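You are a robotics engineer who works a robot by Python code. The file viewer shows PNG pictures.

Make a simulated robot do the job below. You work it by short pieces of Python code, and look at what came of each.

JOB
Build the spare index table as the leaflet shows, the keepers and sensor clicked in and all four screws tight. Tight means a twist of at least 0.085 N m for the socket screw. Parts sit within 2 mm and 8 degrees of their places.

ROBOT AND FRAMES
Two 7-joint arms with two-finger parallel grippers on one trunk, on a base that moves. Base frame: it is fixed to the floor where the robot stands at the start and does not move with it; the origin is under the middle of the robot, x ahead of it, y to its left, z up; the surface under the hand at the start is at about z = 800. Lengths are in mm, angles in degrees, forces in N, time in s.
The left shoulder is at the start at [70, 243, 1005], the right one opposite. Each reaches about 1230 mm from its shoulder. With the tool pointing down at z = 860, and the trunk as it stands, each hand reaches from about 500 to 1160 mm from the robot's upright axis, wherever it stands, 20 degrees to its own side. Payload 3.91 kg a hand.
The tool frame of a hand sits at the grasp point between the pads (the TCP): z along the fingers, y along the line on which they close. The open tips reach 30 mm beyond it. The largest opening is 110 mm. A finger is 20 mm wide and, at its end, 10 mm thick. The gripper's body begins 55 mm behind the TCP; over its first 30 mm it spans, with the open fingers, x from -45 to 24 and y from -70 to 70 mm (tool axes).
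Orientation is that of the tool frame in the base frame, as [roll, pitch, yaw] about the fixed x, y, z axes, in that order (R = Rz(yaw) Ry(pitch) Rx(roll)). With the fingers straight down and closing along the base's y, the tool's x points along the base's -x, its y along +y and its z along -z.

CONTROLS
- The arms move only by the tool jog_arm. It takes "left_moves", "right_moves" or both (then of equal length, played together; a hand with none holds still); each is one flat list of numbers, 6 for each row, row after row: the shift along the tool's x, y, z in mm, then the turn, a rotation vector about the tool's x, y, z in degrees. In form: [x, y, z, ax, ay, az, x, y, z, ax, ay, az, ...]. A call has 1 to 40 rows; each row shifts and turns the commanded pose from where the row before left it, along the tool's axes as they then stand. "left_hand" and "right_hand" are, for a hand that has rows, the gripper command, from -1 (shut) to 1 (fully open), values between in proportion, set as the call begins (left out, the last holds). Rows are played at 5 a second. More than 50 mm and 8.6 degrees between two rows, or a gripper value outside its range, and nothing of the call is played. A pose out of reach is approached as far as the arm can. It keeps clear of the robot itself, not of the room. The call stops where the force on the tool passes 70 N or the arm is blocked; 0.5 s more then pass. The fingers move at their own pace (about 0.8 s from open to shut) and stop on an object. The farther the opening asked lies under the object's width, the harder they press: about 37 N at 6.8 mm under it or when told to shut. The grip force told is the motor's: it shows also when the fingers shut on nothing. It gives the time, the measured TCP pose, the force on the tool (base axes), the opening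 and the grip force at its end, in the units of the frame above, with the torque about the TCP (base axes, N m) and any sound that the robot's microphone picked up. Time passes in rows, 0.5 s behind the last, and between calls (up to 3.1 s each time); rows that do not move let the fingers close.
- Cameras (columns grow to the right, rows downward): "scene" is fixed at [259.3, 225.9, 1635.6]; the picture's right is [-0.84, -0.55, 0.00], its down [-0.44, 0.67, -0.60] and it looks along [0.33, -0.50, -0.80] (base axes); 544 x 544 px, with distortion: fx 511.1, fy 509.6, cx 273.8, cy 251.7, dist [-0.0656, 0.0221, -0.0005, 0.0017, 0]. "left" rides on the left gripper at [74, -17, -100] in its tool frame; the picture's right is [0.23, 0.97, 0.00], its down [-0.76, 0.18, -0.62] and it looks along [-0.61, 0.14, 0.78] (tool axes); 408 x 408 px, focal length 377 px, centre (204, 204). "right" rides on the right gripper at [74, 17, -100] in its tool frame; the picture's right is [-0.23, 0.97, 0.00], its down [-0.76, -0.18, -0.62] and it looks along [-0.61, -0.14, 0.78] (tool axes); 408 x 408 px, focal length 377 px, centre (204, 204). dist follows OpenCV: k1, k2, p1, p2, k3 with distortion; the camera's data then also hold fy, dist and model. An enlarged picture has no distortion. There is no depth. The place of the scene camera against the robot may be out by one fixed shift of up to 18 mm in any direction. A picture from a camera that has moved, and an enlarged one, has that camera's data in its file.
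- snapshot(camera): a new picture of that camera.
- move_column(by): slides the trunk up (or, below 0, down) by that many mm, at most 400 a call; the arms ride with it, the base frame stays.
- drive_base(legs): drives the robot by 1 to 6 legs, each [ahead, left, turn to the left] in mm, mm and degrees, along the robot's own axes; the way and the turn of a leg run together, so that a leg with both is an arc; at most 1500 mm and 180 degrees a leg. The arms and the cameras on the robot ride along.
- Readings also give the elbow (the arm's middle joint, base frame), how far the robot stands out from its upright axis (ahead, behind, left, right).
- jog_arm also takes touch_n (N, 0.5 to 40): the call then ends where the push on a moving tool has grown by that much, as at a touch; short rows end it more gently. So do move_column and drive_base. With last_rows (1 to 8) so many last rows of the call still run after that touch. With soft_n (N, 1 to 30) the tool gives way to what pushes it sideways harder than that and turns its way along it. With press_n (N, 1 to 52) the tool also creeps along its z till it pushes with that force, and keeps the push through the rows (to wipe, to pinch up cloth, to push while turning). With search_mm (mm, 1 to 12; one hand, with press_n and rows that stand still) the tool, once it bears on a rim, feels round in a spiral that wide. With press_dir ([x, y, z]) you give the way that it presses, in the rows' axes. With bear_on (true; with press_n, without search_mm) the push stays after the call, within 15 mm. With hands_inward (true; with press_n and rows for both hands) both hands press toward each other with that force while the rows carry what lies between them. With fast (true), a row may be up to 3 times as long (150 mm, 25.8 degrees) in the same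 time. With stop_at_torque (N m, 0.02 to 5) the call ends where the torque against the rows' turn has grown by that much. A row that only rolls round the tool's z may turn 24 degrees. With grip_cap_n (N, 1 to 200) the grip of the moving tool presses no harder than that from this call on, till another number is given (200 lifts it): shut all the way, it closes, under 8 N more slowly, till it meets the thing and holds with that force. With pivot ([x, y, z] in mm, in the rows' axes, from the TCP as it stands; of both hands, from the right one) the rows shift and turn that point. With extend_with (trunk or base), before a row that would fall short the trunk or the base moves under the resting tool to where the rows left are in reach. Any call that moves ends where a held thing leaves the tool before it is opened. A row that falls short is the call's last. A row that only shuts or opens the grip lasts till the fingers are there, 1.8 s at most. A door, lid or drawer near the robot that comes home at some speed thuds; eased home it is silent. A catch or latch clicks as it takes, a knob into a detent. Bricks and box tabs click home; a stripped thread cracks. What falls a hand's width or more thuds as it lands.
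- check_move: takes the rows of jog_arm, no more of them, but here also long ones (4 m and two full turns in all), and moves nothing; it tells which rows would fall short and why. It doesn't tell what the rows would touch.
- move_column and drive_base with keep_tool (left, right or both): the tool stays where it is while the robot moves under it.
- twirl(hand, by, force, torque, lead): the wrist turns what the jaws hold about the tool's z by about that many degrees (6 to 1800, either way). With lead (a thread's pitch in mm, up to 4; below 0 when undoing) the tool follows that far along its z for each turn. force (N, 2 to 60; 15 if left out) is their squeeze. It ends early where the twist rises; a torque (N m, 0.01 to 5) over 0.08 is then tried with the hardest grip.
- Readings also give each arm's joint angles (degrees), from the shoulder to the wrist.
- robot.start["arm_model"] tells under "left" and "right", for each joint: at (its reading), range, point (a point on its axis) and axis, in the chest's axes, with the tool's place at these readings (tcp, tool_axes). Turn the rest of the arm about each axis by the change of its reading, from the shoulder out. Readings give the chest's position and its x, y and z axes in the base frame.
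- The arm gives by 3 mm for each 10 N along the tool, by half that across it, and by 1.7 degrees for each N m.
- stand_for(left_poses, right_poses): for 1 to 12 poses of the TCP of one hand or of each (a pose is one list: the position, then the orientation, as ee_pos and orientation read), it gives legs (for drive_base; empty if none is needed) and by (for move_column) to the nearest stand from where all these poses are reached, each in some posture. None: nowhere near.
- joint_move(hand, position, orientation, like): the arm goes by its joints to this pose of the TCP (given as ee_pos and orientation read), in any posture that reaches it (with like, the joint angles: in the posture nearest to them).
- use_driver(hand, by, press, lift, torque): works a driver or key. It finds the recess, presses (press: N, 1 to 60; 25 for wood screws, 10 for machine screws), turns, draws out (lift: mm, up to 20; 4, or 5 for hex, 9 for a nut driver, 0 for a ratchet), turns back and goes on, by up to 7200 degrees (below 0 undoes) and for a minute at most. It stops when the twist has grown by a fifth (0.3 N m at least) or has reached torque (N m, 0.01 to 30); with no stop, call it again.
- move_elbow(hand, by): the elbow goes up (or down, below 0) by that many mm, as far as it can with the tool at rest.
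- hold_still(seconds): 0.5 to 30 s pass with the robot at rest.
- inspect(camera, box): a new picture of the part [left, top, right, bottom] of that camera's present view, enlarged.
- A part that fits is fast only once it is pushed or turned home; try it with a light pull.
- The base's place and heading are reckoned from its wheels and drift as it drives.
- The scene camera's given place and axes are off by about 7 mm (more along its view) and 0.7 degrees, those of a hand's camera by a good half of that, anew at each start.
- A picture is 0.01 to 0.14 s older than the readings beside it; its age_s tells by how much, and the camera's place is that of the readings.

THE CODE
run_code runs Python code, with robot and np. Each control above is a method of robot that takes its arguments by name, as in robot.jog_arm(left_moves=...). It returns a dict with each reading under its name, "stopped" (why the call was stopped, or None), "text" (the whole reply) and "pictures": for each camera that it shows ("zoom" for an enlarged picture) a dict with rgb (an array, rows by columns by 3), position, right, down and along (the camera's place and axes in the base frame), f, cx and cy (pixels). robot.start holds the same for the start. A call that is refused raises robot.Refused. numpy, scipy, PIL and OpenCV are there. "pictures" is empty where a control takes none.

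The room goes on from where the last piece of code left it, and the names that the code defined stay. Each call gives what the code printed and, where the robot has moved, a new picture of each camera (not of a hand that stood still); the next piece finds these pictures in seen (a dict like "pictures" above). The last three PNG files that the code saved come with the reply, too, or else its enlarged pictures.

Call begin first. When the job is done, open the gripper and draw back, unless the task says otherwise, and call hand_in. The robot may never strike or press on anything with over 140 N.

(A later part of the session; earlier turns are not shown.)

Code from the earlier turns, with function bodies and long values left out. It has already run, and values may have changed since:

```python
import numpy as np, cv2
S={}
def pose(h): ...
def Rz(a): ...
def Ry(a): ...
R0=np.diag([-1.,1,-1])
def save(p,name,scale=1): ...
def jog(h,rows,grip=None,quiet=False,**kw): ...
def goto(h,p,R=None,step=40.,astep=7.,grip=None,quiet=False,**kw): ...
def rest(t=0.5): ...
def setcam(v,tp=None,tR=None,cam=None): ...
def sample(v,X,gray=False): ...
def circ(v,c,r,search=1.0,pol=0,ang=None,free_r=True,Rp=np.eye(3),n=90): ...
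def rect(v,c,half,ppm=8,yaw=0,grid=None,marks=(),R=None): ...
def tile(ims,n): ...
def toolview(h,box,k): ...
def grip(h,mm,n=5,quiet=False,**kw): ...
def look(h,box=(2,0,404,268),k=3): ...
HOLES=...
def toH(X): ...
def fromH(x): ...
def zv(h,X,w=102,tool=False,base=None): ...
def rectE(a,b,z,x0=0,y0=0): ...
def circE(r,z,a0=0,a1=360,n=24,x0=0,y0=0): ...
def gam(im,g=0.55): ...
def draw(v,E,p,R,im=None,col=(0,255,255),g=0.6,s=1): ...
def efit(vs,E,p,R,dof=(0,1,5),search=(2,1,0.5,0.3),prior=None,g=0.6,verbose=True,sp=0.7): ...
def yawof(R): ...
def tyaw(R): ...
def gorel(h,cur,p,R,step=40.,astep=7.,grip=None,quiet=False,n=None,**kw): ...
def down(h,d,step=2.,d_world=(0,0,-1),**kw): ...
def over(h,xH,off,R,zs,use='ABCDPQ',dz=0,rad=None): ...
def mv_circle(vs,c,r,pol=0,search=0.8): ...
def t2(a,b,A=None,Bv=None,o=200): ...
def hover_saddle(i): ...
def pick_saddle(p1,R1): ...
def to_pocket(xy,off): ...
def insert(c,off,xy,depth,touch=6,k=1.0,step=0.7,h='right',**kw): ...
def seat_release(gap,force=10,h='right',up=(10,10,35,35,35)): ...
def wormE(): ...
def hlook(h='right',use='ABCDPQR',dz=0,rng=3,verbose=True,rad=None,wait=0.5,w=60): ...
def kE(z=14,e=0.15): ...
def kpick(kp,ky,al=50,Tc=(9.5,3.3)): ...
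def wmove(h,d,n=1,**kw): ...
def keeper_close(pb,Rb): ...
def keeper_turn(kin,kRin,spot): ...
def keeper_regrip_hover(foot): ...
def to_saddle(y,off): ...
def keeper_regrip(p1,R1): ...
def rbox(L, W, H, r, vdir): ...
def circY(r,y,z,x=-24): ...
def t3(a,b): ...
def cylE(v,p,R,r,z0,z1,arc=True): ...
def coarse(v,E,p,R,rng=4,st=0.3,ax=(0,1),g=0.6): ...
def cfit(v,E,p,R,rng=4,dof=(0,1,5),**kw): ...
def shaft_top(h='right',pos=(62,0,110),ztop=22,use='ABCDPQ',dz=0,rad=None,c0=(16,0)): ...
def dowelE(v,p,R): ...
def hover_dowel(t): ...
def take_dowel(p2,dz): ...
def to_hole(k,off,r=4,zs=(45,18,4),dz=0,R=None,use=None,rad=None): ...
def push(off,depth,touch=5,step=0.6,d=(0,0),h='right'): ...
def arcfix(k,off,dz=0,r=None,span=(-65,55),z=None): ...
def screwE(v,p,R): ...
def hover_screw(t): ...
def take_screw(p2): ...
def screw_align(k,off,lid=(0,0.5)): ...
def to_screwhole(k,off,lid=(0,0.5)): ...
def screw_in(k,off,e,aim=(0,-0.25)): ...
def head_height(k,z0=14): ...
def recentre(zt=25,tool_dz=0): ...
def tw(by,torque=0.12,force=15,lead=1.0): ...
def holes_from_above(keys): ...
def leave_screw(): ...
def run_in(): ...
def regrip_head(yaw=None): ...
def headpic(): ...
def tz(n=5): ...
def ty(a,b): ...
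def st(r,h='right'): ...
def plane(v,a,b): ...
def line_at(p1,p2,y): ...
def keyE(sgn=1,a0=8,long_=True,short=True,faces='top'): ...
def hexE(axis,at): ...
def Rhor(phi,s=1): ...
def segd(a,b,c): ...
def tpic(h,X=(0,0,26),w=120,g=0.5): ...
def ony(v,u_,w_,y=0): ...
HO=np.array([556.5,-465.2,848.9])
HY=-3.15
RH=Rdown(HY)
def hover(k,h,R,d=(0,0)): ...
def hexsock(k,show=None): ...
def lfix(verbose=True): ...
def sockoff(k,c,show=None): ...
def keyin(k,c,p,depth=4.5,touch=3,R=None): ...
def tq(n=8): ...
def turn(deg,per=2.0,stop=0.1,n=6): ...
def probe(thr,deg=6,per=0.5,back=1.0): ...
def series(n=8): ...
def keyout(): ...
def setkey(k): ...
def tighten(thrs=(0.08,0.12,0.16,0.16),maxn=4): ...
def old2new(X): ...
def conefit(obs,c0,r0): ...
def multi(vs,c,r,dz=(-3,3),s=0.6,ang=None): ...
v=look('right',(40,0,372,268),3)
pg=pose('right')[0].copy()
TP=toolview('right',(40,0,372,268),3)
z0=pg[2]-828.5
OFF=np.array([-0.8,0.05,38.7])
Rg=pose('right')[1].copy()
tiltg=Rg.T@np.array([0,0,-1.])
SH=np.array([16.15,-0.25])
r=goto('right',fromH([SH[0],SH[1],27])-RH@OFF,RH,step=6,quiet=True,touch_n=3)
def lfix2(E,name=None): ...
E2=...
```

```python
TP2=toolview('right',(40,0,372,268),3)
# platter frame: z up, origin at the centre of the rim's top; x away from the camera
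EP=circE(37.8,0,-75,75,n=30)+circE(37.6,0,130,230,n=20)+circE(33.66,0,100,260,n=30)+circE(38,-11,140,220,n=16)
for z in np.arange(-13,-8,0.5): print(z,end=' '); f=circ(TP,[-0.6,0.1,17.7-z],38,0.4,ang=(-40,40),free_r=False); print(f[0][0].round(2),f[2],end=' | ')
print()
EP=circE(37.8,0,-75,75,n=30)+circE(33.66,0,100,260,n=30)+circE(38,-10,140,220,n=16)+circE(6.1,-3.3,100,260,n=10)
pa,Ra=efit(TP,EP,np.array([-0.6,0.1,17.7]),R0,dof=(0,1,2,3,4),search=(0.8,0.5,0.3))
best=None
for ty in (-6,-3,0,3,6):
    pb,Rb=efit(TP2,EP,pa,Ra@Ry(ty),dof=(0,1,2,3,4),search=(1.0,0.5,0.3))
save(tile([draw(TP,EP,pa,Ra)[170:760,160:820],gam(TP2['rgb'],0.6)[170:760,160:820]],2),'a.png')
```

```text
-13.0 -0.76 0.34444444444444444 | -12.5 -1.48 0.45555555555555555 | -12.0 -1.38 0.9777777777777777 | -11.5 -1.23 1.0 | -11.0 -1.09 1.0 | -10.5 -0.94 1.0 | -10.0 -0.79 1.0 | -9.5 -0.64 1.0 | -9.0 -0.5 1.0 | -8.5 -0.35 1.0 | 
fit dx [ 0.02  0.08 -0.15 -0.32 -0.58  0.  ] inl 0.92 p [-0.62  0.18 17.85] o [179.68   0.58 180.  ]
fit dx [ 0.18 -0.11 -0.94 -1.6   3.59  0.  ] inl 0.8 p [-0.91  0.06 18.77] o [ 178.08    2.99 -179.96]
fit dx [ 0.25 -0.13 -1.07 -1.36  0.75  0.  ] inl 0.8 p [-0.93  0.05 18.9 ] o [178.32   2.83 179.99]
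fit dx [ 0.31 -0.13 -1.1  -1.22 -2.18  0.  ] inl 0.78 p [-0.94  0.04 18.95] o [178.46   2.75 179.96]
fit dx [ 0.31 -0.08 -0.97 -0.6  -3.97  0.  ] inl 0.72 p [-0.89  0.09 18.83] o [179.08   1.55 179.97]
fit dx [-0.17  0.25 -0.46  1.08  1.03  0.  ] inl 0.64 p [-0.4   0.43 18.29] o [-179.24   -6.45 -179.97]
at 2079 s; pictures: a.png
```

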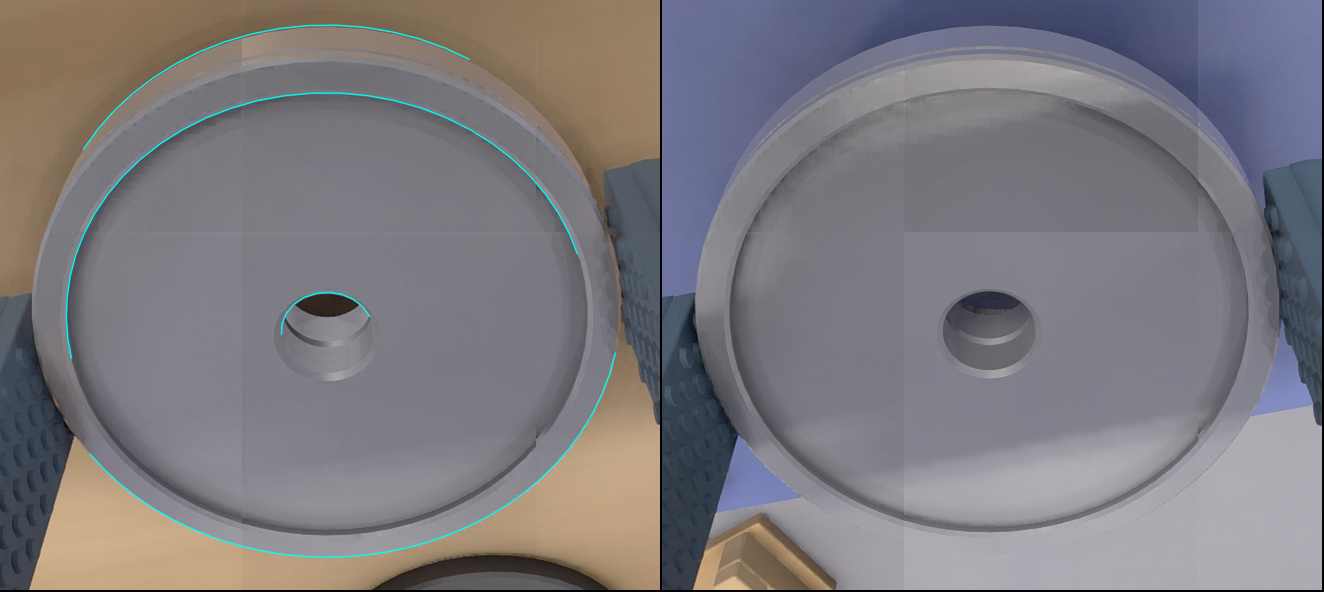

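```python
rest(3); TP3=toolview('right',(40,0,372,268),3); print(S['right_finger_gap'],S['right_grasp_force'])
def prof(v,p,R,a0,a1,rr,z=0):
    th=np.radians(np.linspace(a0,a1,40)); X=np.stack([np.cos(th)[:,None]*rr,np.sin(th)[:,None]*rr,z+0*th[:,None]*rr],-1)@R.T+p
    return np.nanmean(sample(v,X,True),0)
def polar(v,p,R):
    th=np.radians(np.linspace(-180,180,1080)); rr=np.arange(42,29,-0.08)
    X=np.stack([np.cos(th)[None]*rr[:,None],np.sin(th)[None]*rr[:,None],0*th[None]*rr[:,None]],-1)@R.T+p
    return gam(np.nan_to_num(sample(v,X)),0.7)
pb,Rb=efit(TP3,EP,pa+[-0.3,0,1],Ra@Ry(2.5),dof=(0,1,2,3,4),search=(1.0,0.5,0.3))
save(np.vstack([polar(TP,pa,Ra),polar(TP2,pb,Rb),polar(TP3,pb,Rb),polar(TP3,pa,Ra)]),'a.png')
```

```text
75.5 17.9
fit dx [-0.   -0.12 -0.05 -0.65 -3.73  0.  ] inl 0.69 p [-0.91  0.06 18.91] o [179.03   1.81 179.97]
at 2082 s; pictures: scene, a.png
```

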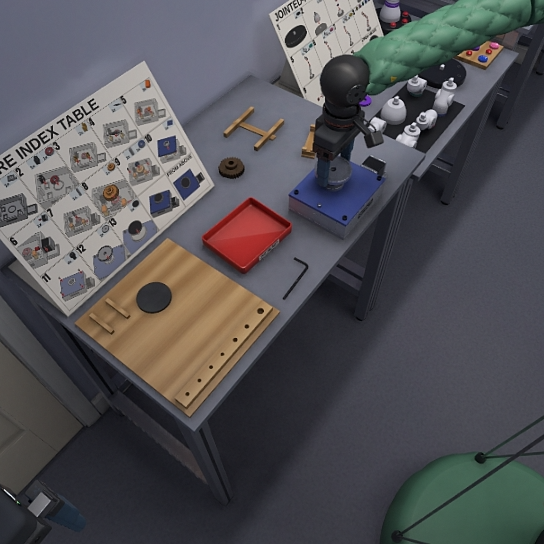

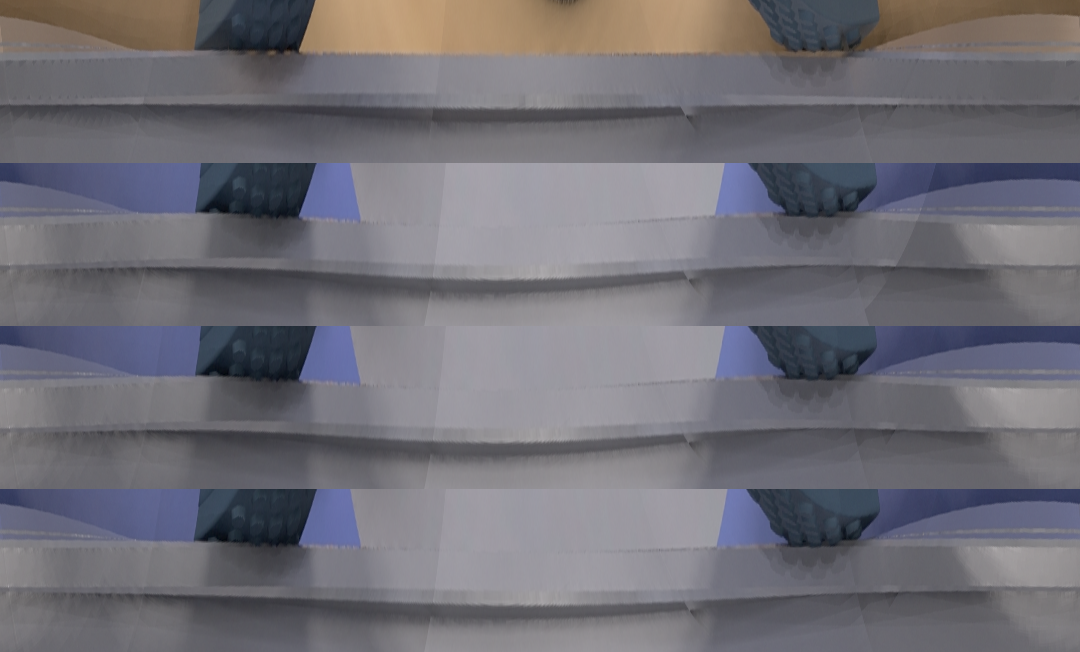

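```python
EP=circE(33.75,-0.5,0,360,n=72)+circE(38,-10,140,220,n=16)+circE(6.1,-3.3,100,260,n=10)+circE(37.9,-0.3,60,110,n=10)+circE(37.9,-0.3,250,300,n=10)
pa,Ra=efit(TP,EP,np.array([-0.6,0.1,17.7]),R0,dof=(0,1,2,3,4),search=(0.5,0.3))
pb,Rb=efit(TP2,EP,pa+[0,0,0.6],Ra,dof=(0,1,2,3,4),search=(0.6,0.4,0.3))
pb,Rb=efit(TP3,EP,pa+[0,0,0.6],Ra,dof=(0,1,2,3,4),search=(0.6,0.4,0.3))
print('hub bottom',pa+Ra@[0,0,-21],pb+Rb@[0,0,-21])
save(np.vstack([polar(TP,pa,Ra),polar(TP2,pb,Rb),polar(TP3,pb,Rb)]),'a.png')
```

```text
fit dx [ 0.09  0.07  0.12 -0.33 -0.09  0.  ] inl 0.99 p [-0.69  0.17 17.58] o [179.67   0.09 180.  ]
fit dx [ 0.13  0.01 -0.25 -0.34 -0.01  0.  ] inl 0.88 p [-0.82  0.17 18.42] o [179.34   0.11 180.  ]
fit dx [ 0.13  0.01 -0.24 -0.33 -0.01  0.  ] inl 0.88 p [-0.82  0.17 18.42] o [179.34   0.1  180.  ]
hub bottom [-0.73  0.05 38.58] [-0.86 -0.07 39.42]
at 2082 s; pictures: a.png
```

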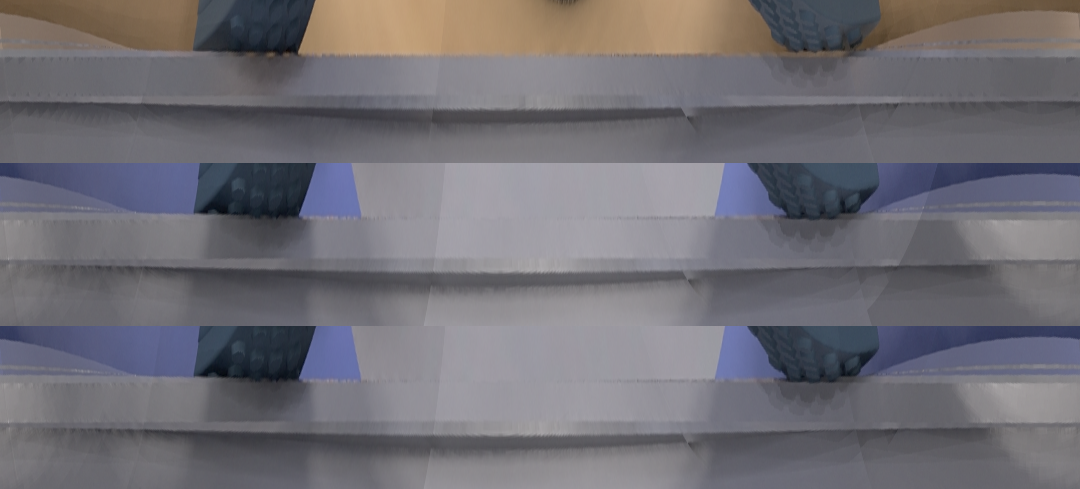

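```python
OFF=np.array([-0.86,-0.07,39.4])
E2=rectE(140,160,6,0,0.4)+circE(2.6,12,x0=0,y0=71)+circE(2.6,12,x0=20,y0=-71)
c=lfix2(E2)
tip=c[0]+c[1]@OFF; e=fromH([SH[0],SH[1],0])-tip; D=toH(tip)[2]-4; n=int(np.ceil(D/0.7))
rows=[list(c[1].T@np.array([e[0],e[1],0]))+[0,0,0],[0]*6]+[list(c[1].T@np.array([0,0,-D/n]))+[0,0,0]]*n
r=jog('right',rows[:40],touch_n=4); rest(0.8); print(S['right_mean force'])
c=lfix2(E2,'a.png')
```

```text
fit dx [ 0.41  0.1  -0.4   0.    0.    0.03] inl 0.78 p [ 558.03 -464.53  848.5 ] o [ 0.    0.   -3.15]
held [16.04 -1.55 27.7 ] tilt [0.3  0.08] corr [-1.53 -0.67  0.4 ]
right: p=[ 571.8 -465.4  894. ] o=[-180.     0.3  177. ] F=[-0.7 -0.1  1.1] T=[-0.03  0.02 -0.01] gap=75.5 g=17.6 t= 2090.0 STOP: stopped in row 34 (right hand): the force on the tool changed by as much as was asked; the commanded pose now lies on the row's line, as far along as the tool got {"right joints allow a turn about the tool's z of": [290.0, -50.0], 'stopped in row 34 (right hand)': "the force on the tool changed by as much as was asked; the commanded pose now lies on the row's line, as far along as the tool got"}
[-0.92, -0.34, 0.39]
fit dx [-0.1  -0.05  0.11  0.    0.    0.01] inl 0.68 p [ 555.21 -465.64  849.01] o [ 0.    0.   -3.18]
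held [17.61  1.26  5.59] tilt [0.3  0.08] corr [ 1.29  0.45 -0.11]
at 2091 s; pictures: scene, right, a.png
```

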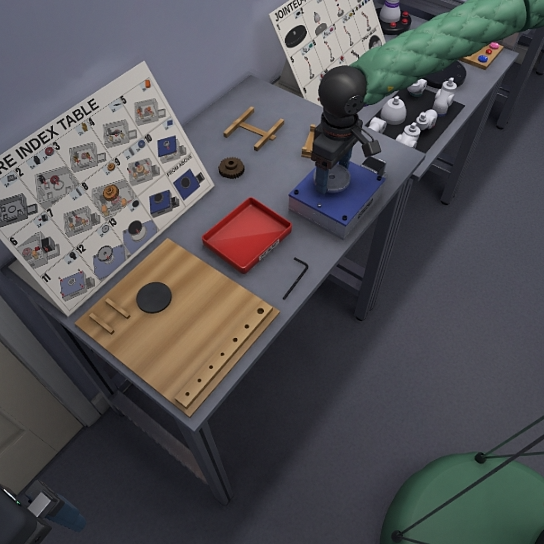

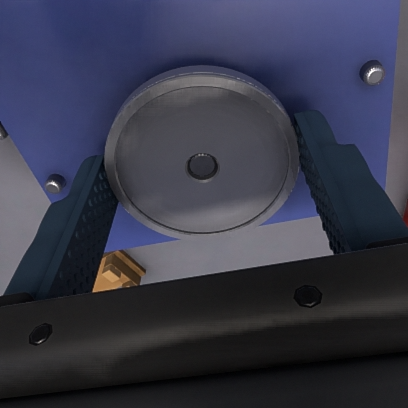

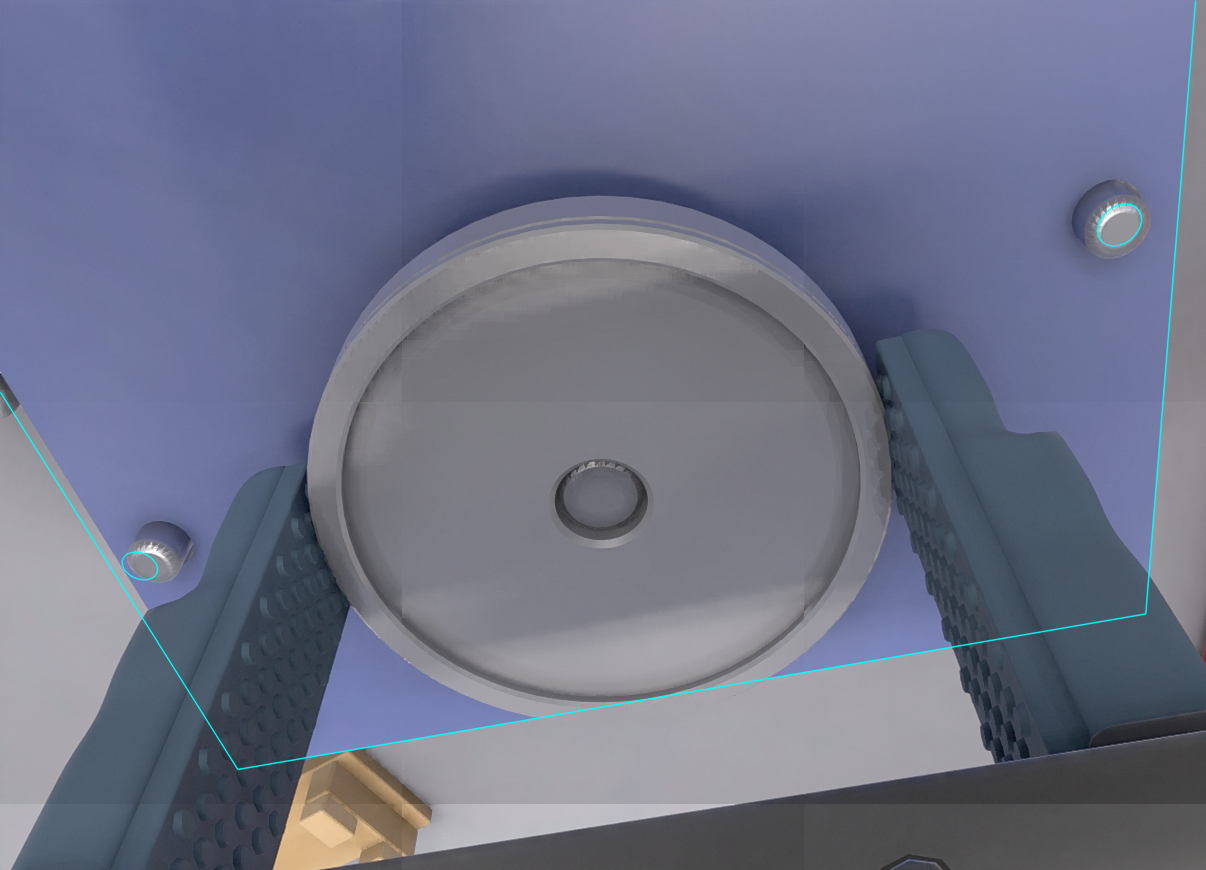

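```python
z1=pose('right')[0][2]; a=tpic('right',(-0.8,0,21),60,0.7)
r=jog('right',[[0]*6]*12,press_n=8); b=tpic('right',(-0.8,0,21),60,0.7); print('moved',r['right_ee_pos'][2]-z1,r.get('heard'))
r=wmove('right',[0,0,1.8],3); 
r=jog('right',[[0]*6]*5,grip=2*96/110-1,grip_cap_n=200); c_=tpic('right',(-0.8,0,21),60,0.7)
r=wmove('right',[0,0,30],5,quiet=True)
save(tile([a,b,c_],3),'b.png')
r=goto('right',fromH([-10,0,115]),RH,step=20,grip=1.0,quiet=True)
c=lfix2(E2+sum([circE(5,11.7,x0=HOLES[k][0][0],y0=HOLES[k][0][1]) for k in 'ABCD'],[]))
v=look('right',(2,0,404,290),3); setcam(v,c[0],c[1])
pp,Rp=efit(v,EP,fromH([16.15,-0.25,28]),Rz(HY),dof=(0,1,2,3,4),search=(1.0,0.6,0.3)); print('rim top centre',toH(pp))
save(draw(v,EP,pp,Rp),'a.png')
```

```text
right: p=[ 572.1 -465.4  893.9] o=[179.8   0.2 177.1] F=[-2.2 -0.1  7.2] T=[0.1  0.12 0.01] gap=75.5 g=17.7 t= 2093.9   {"right joints allow a turn about the tool's z of": [290.0, -50.0]}
moved -0.10000000000002274 None
right: p=[ 571.9 -465.6  893.9] o=[179.8   0.3 177.1] F=[-0.8  1.1  3.2] T=[0.07 0.01 0.  ] gap=75.5 g=17.8 t= 2094.8   {"right joints allow a turn about the tool's z of": [290.0, -50.0]}
right: p=[ 571.3 -465.7  894.1] o=[180.    0.2 177.1] F=[ 1.1  0.3 -0.5] T=[ 0.02  0.01 -0.01] gap=95.9 g=0.0 t= 2096.8   {"right joints allow a turn about the tool's z of": [290.0, -50.0]}
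fit dx [ 0.46 -0.27 -0.61  0.    0.    0.02] inl 0.77 p [ 555.36 -463.7   848.29] o [ 0.   0.  -3.1]
held [-9.58 -1.31 74.41] tilt [ 0.09 -0.11] corr [ 1.14 -1.49  0.61]
fit dx [ 0.49 -0.36 -1.77 -0.59 -1.1   0.  ] inl 0.88 p [ 573.08 -466.73  875.13] o [-0.59 -1.1  -3.14]
rim top centre [16.64 -0.61 26.23]
at 2100 s; pictures: scene, right, b.png, a.png
```

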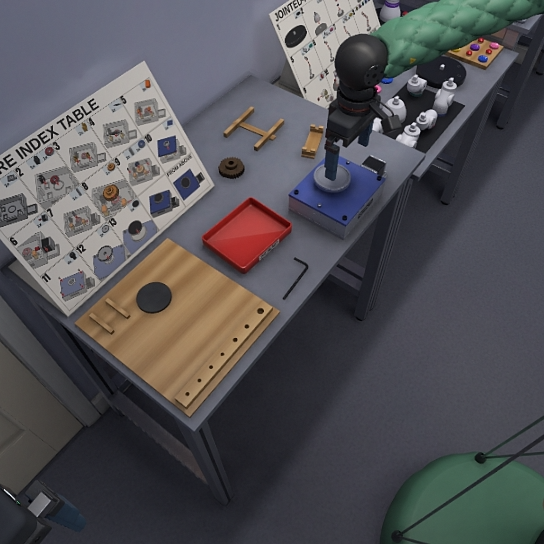

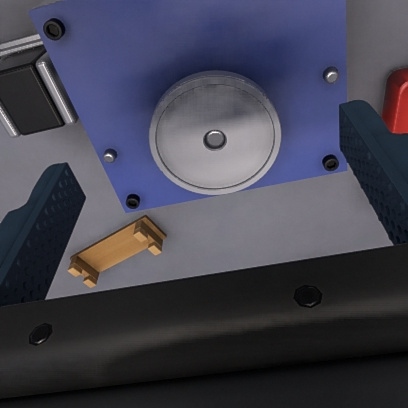

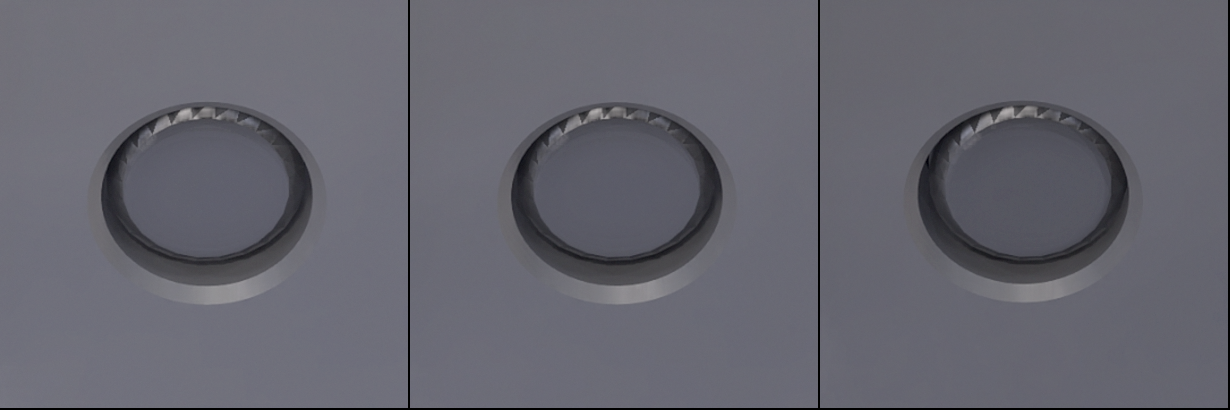

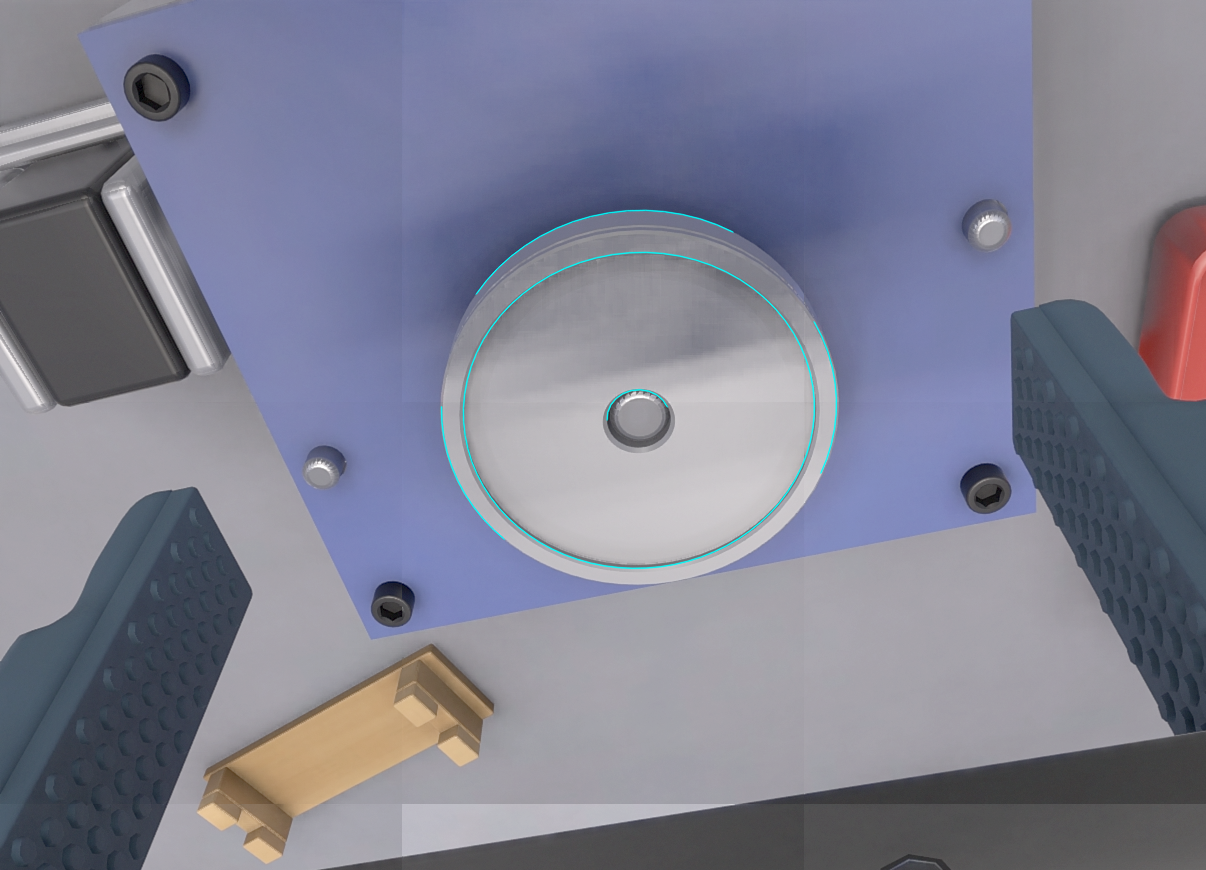

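```python
PL=toH(pp)
r=goto('right',[600,-300,990],RH,step=30,quiet=True)
r=goto('right',[680,-58,900],RH,step=25,quiet=True); st(r)
M1=look('right',(40,0,372,268),3); save(gam(M1['rgb'],0.6),'a.png')
r=goto('right',[720,-58,862],RH,step=10,quiet=True,touch_n=4,grip=2*88/110-1); st(r)
M2=look('right',(40,0,372,268),3); save(gam(M2['rgb'],0.6),'b.png')
for z in (811,812,813,814,815):
    for v in (M1,M2):
        f=circ(v,[720.5,-57.8,z],33.4,2.0,ang=(-80,80)); print(z,f[0],round(f[1],2),round(f[2],2),end=' | ')
    print()
```

```text
None {} p [680.9, -55.8, 902.4] el [468.2, -502.1, 1221.6] J [95.4, 12.9, -106.6, 84.0, -83.2, 74.3, -107.6] F [-0.5, -0.4, -0.4] gap 109.4
None {} p [720.1, -59.1, 863.3] el [471.7, -483.4, 1191.9] J [92.3, 10.9, -107.3, 76.8, -84.1, 73.5, -112.0] F [0.2, 0.1, -1.1] gap 87.9
811 [721.22 -58.58 811.  ] 33.71 1.0 | 811 [722.66 -58.14 811.  ] 34.05 0.84 | 
812 [720.62 -58.44 812.  ] 33.54 0.99 | 812 [722.15 -57.99 812.  ] 33.84 0.84 | 
813 [720.02 -58.31 813.  ] 33.37 0.99 | 813 [721.65 -57.84 813.  ] 33.62 0.84 | 
814 [719.42 -58.18 814.  ] 33.2 0.99 | 814 [721.15 -57.7  814.  ] 33.4 0.84 | 
815 [718.83 -58.05 815.  ] 33.02 0.99 | 815 [720.65 -57.55 815.  ] 33.19 0.84 |
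at 2109 s; pictures: scene, right, a.png, b.png
```

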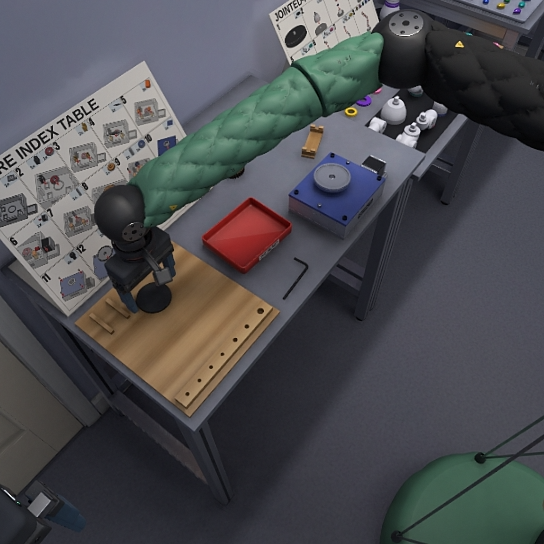

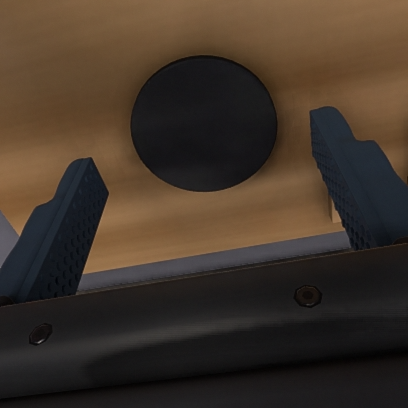

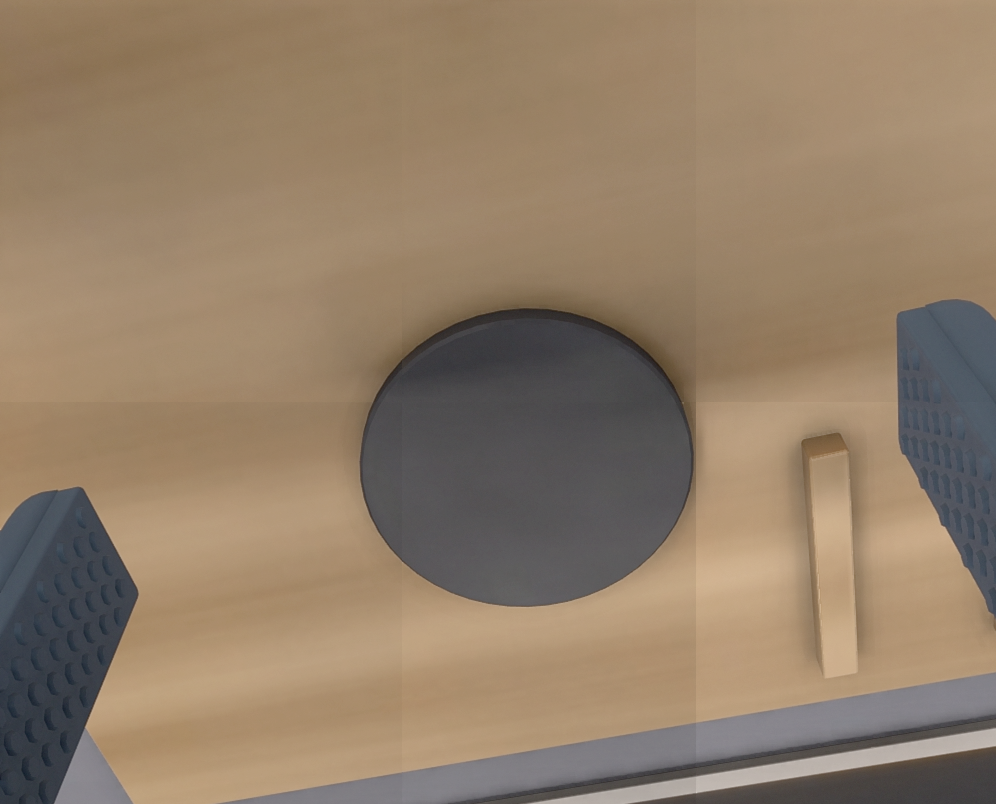

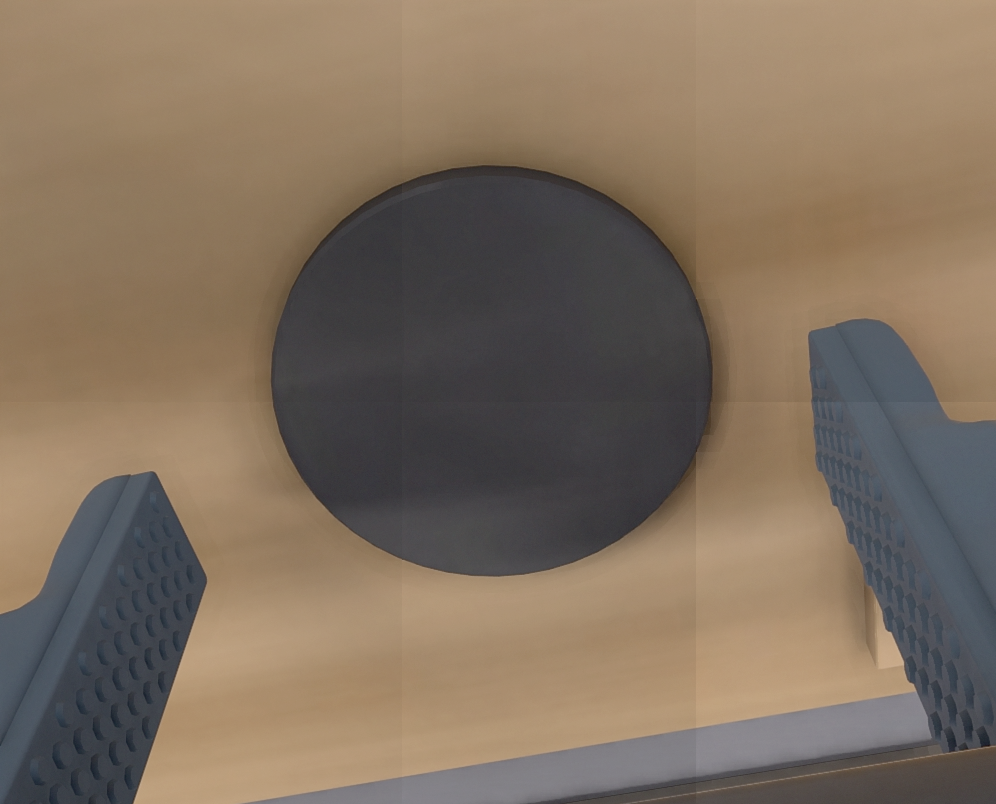

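```python
r=goto('right',[721,-57.8,847],RH,step=4,quiet=True,touch_n=3,grip=2*78/110-1); st(r)
r=down('right',14,0.6,touch_n=2); rest(0.6); print(S['right_mean force']); zb=pose('right')[0][2]
r=grip('right',71,3,quiet=True)
v=toolview('right',(40,0,372,268),3); f=circ(v,[0,0,25],33.3,2.0,ang=(100,260)); print(f)
save(gam(v['rgb'],0.6),'a.png')
```

```text
None {} p [721.6, -58.5, 846.8] el [473.0, -479.3, 1185.7] J [91.3, 10.5, -107.7, 76.0, -84.7, 72.9, -112.2] F [0.7, -0.5, 1.0] gap 77.9
right: p=[720.5 -58.3 838. ] o=[179.9   0.  176.8] F=[-0.6 -0.3 -0.7] T=[ 0.    0.01 -0.02] gap=77.9 g=0.2 t= 2114.5 STOP: stopped in row 18 (right hand): the force on the tool changed by as much as was asked; the commanded pose now lies on the row's line, as far along as the tool got {"right joints allow a turn about the tool's z of": [300.0, -50.0], 'stopped in row 18 (right hand)': "the force on the tool changed by as much as was asked; the commanded pose now lies on the row's line, as far along as the tool got"}
[-0.02, -0.09, -0.04]
(array([-0.69, -0.31, 25.  ]), np.float64(33.4844352397266), 0.8666666666666667)
at 2116 s; pictures: scene, right, a.png
```

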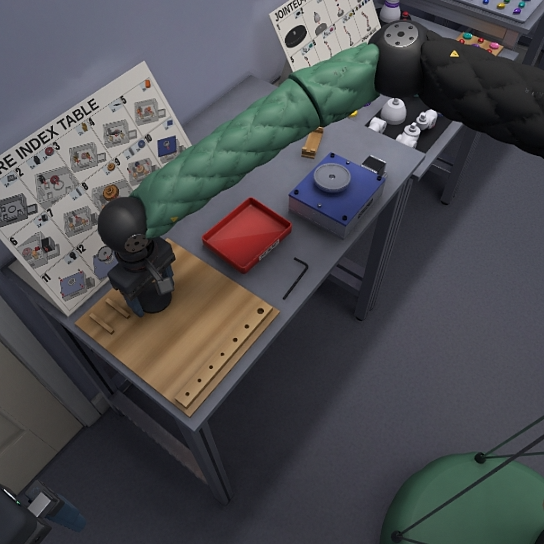

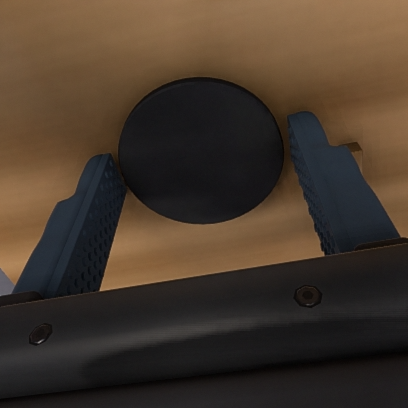

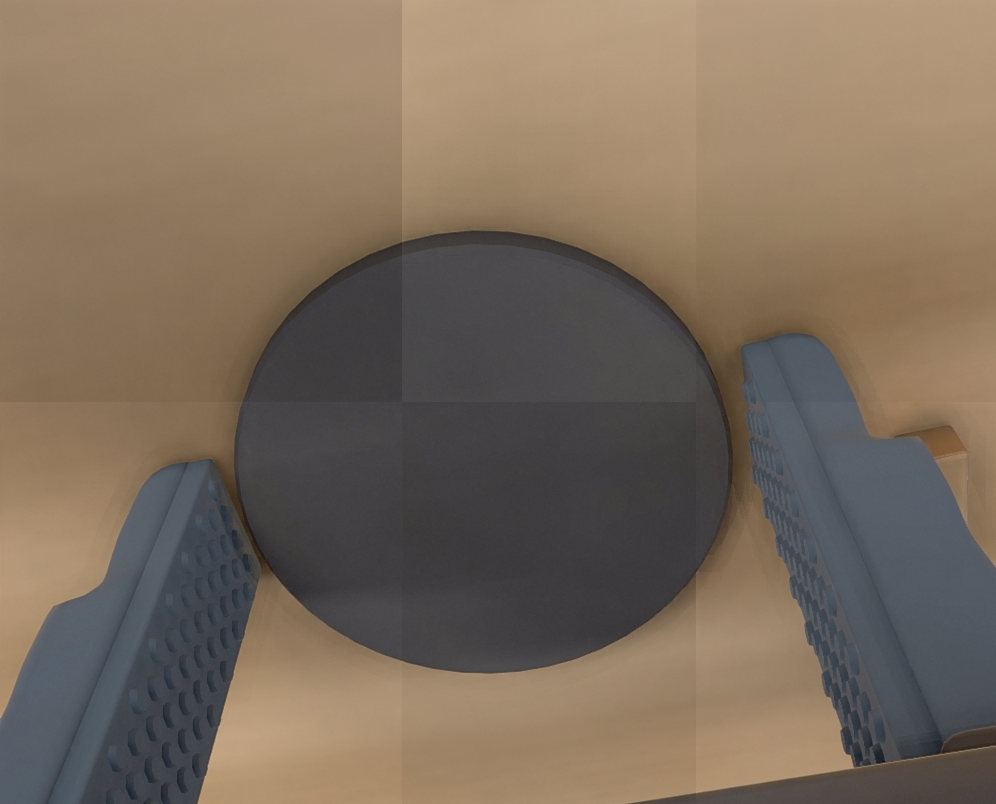

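```python
r=grip('right',64,6)
TM0=toolview('right',(40,0,372,268),3)
r=wmove('right',[0,0,5],5); 
r=jog('right',[[6,0,0,0,0,0],[-6,0,0,0,0,0],[0,6,0,0,0,0],[0,-6,0,0,0,0]]*2); rest(10)
TM=toolview('right',(40,0,372,268),3); print(S['right_finger_gap'],S['right_grasp_force'],S['right_mean force'])
EM=circE(33,-0.6,-80,80,n=36)+circE(33,-4.4,125,235,n=24)
for v in (TM0,TM): pm,Rm=efit(v,EM,np.array([-0.5,0,24]),R0,dof=(0,1,2,4),search=(1.0,0.5,0.3))
save(tile([gam(TM0['rgb'],0.5)[200:720,150:830],draw(TM,EM,pm,Rm,g=0.5)[200:720,150:830]],2),'a.png')
```

```text
right: p=[720.3 -58.8 837.7] o=[-179.8   -0.1  176.7] F=[ 0.2 -0.9 -0.3] T=[ 0.03 -0.04 -0.02] gap=65.9 g=7.8 t= 2118.2   {"right joints allow a turn about the tool's z of": [300.0, -50.0]}
right: p=[721.  -57.8 842.9] o=[-179.8   -0.1  176.7] F=[-0.1  0.3 -0.3] T=[0.01 0.02 0.01] gap=65.9 g=8.1 t= 2119.5   {"right joints allow a turn about the tool's z of": [290.0, -50.0]}
right: p=[722.1 -58.7 843.4] o=[-179.8   -0.1  176.7] F=[ 0.9  0.  -1.2] T=[ 0.01 -0.01  0.01] gap=65.9 g=8.5 t= 2121.5   {"right joints allow a turn about the tool's z of": [290.0, -50.0]}
65.9 7.6 [0.01, 0.02, -0.15]
fit dx [-1.46  0.58  2.35  0.   -0.22  0.  ] inl 0.85 p [ 0.96  0.58 21.65] o [180.     0.22 180.  ]
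fit dx [-1.27  0.49  2.02  0.   -0.44  0.  ] inl 0.87 p [ 0.77  0.49 21.98] o [180.     0.44 180.  ]
at 2132 s; pictures: scene, right, a.png
```

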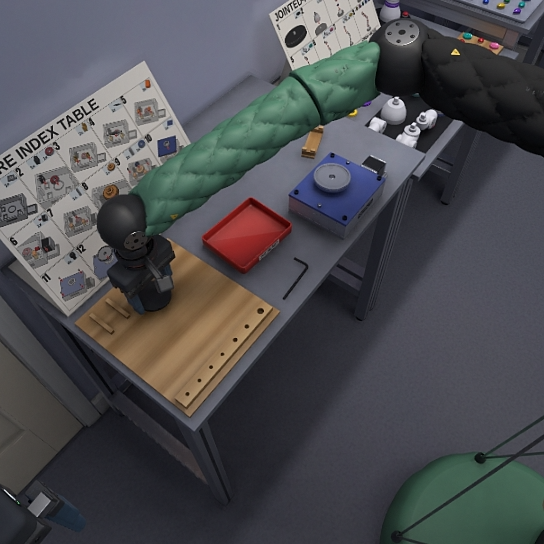

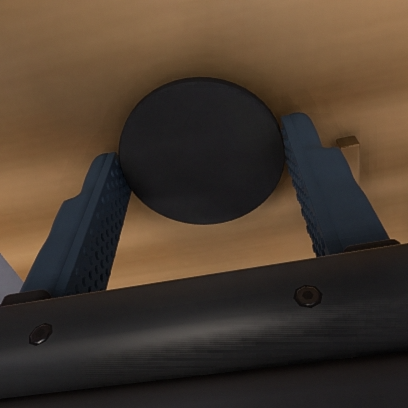

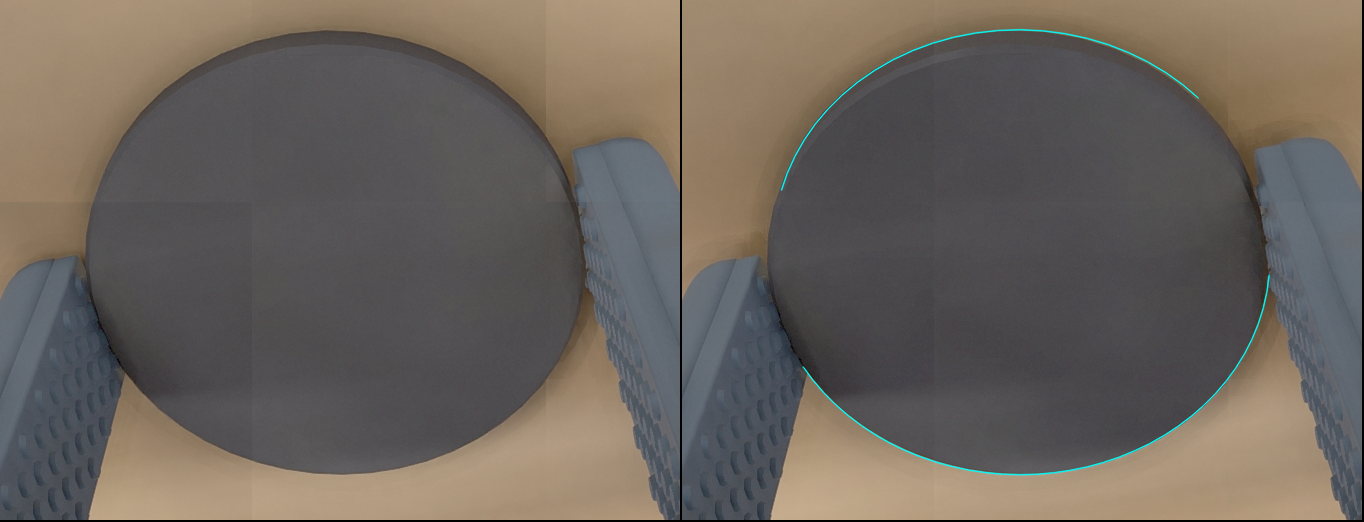

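```python
for z in (29,29.5,30,30.5): f=circ(TM,[-0.7,0,z],33.4,1.2,ang=(-65,65)); print('near',z,f)
for z in (24,24.5,25,25.5,26): f=circ(TM,[-0.7,0,z],33.4,1.2,ang=(110,250)); print('far',z,f)
r=goto('right',[715,-60,875],None,step=8,quiet=True); st(r); assert r['right_finger_gap']>65 and not r['stopped']
r=goto('right',[640,-260,890],None,step=12,quiet=True); st(r); assert r['right_finger_gap']>65 and not r['stopped']
r=goto('right',[600,-340,930],None,step=12,quiet=True); st(r); assert r['right_finger_gap']>65 and not r['stopped']
OFF=np.array([-0.7,0,30.])
r=goto('right',fromH([PL[0],PL[1],46])-RH@OFF,RH,step=12,quiet=True); st(r); assert r['right_finger_gap']>65 and not r['stopped']
r=goto('right',fromH([PL[0],PL[1],34])-RH@OFF,RH,step=3,quiet=True,touch_n=2); st(r)
v=look('right',(2,0,404,290),3); save(gam(v['rgb'],0.6),'a.png')
```

```text
near 29 (array([-0.56, -0.25, 29.  ]), np.float64(33.492737733637206), 0.9444444444444444)
near 29.5 (array([-0.86, -0.33, 29.5 ]), np.float64(33.62032479928335), 0.9444444444444444)
near 30 (array([-1.16, -0.4 , 30.  ]), np.float64(33.75297800389453), 0.9444444444444444)
near 30.5 (array([-1.45, -0.48, 30.5 ]), np.float64(33.87551148067135), 0.9444444444444444)
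far 24 (array([-0.48,  0.4 , 24.  ]), np.float64(33.21056577343475), 0.9333333333333333)
far 24.5 (array([-0.79,  0.33, 24.5 ]), np.float64(33.33639269772663), 0.9333333333333333)
far 25 (array([-1.1 ,  0.25, 25.  ]), np.float64(33.46338246089072), 0.9333333333333333)
far 25.5 (array([-1.4 ,  0.17, 25.5 ]), np.float64(33.59293801051186), 0.9333333333333333)
far 26 (array([-1.71,  0.1 , 26.  ]), np.float64(33.72050483451293), 0.9333333333333333)
None {} p [713.2, -59.3, 874.4] el [469.4, -487.7, 1197.6] J [92.8, 11.2, -106.6, 77.8, -84.2, 74.7, -111.2] F [-0.5, -0.1, -0.1] gap 65.9
None {} p [641.0, -261.6, 891.0] el [400.5, -683.3, 1229.5] J [97.0, 33.4, -109.6, 100.5, -87.4, 73.4, -110.9] F [-0.5, -0.5, -0.2] gap 65.9
None {} p [601.3, -339.6, 928.7] el [347.7, -759.2, 1247.6] J [100.2, 43.0, -109.7, 108.9, -87.4, 75.5, -112.4] F [0.0, 0.1, 0.6] gap 65.9
None {} p [571.2, -466.7, 925.2] el [260.7, -846.6, 1242.3] J [102.4, 56.1, -112.6, 113.2, -88.8, 75.9, -121.1] F [-0.4, -0.5, -0.1] gap 65.9
None {} p [572.6, -466.0, 911.9] el [260.8, -845.3, 1235.1] J [101.3, 55.9, -112.8, 112.9, -89.9, 74.8, -121.0] F [0.4, -0.9, -0.3] gap 65.9
at 2144 s; pictures: scene, right, a.png
```

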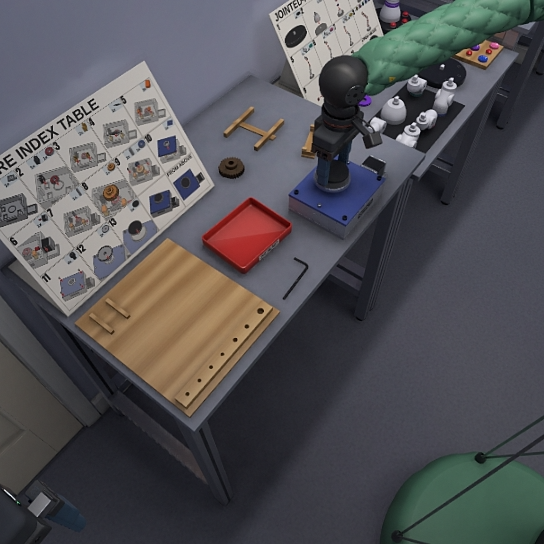

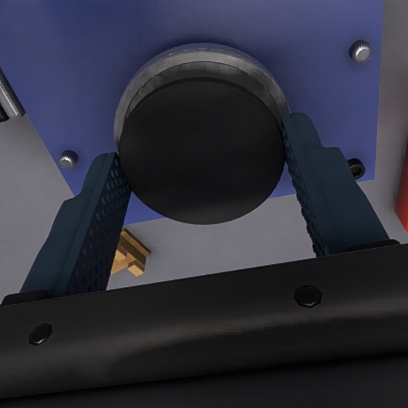

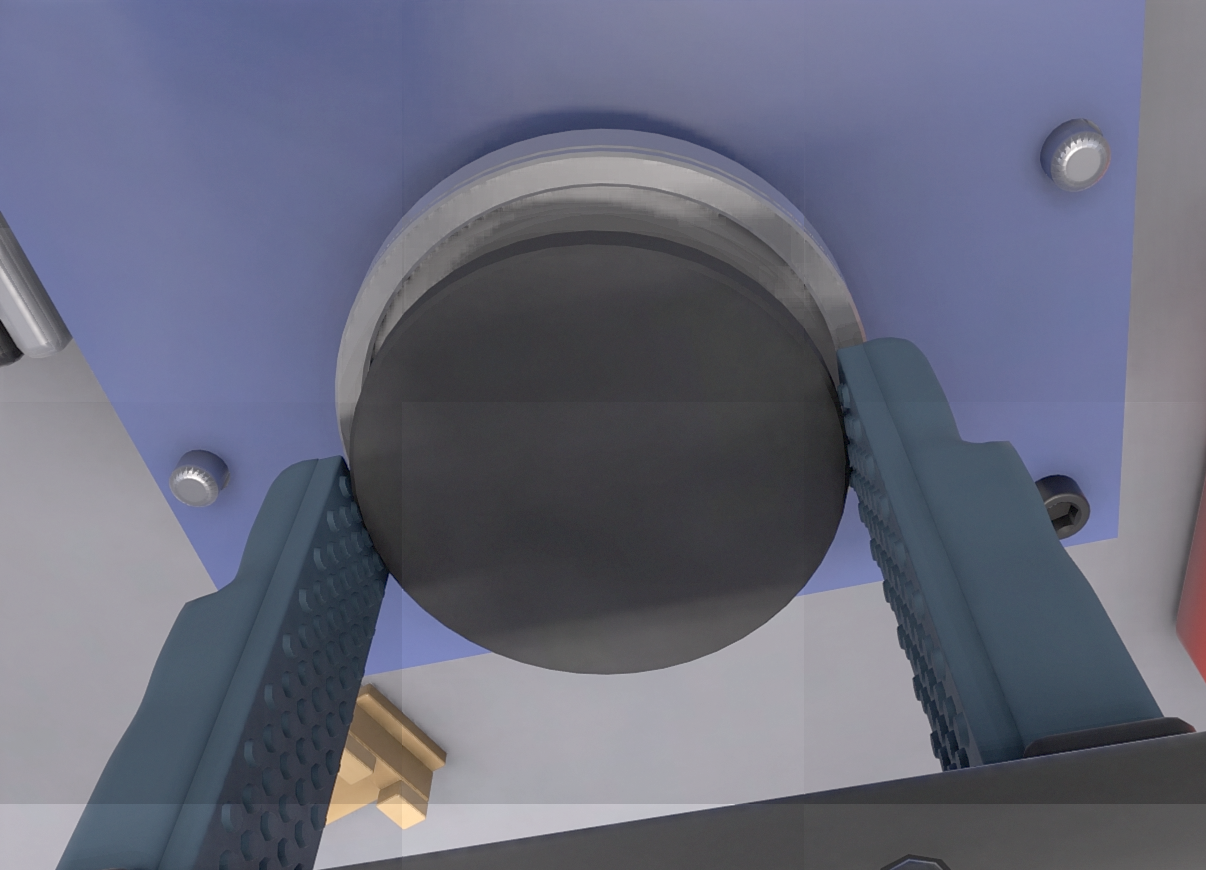

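```python
EN=circE(33.75,-0.5,115,255,n=30)+circE(38,-10,140,230,n=20)
def matrel(name=None,z=None):
    rest(0.6); v=toolview('right',(2,0,404,290),3); tp,tR=pose('right')
    p0=tR.T@(HO-tp); Rl=tR.T@Rz(HY)
    if z is None:
        E3=rectE(140,160,6,0,0.4)+circE(2.6,12,x0=0,y0=71)+circE(2.6,12,x0=20,y0=-71)+[(np.array(a)+PL,np.array(b)+PL) for a,b in EN]
        p,R=cfit(v,E3,p0,Rl,rng=2.5,dof=(0,1,2,5),verbose=False); p,R=efit(v,E3,p,R,dof=(0,1,2,5),search=(0.6,0.4,0.3),verbose=False)
        q=p+R@PL
    else: q=np.array([-0.8,0,z]); R=R0
    q,R=cfit(v,EN,q,R,rng=1.0,dof=(0,1),verbose=False); print('recess centre in tool',q)
    if name: save(draw(v,EN,q,R),name)
    return q
q=matrel()
e=q-np.array([-0.8,0,30]); n=int(np.ceil((e[2]+2)/0.5))
r=jog('right',[[e[0],e[1],0,0,0,0],[0]*6]+[[0,0,(e[2]+2)/n,0,0,0]]*n,touch_n=2)
q=matrel('a.png',z=30); print(S['right_mean force'],S['right_finger_gap'])
```

```text
recess centre in tool [ 1.79  0.54 37.11]
right: p=[ 570.8 -465.6  904. ] o=[180.    0.3 176.7] F=[-0.2 -0.5  1.3] T=[0.02 0.02 0.  ] gap=65.9 g=8.4 t= 2149.2 STOP: stopped in row 21 (right hand): the force on the tool changed by as much as was asked; the commanded pose now lies on the row's line, as far along as the tool got {"right joints allow a turn about the tool's z of": [290.0, -50.0], 'stopped in row 21 (right hand)': "the force on the tool changed by as much as was asked; the commanded pose now lies on the row's line, as far along as the tool got"}
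recess centre in tool [-1.27 -0.38 30.  ]
[-0.13, 0.56, 0.42] 65.9
at 2150 s; pictures: scene, right, a.png
```

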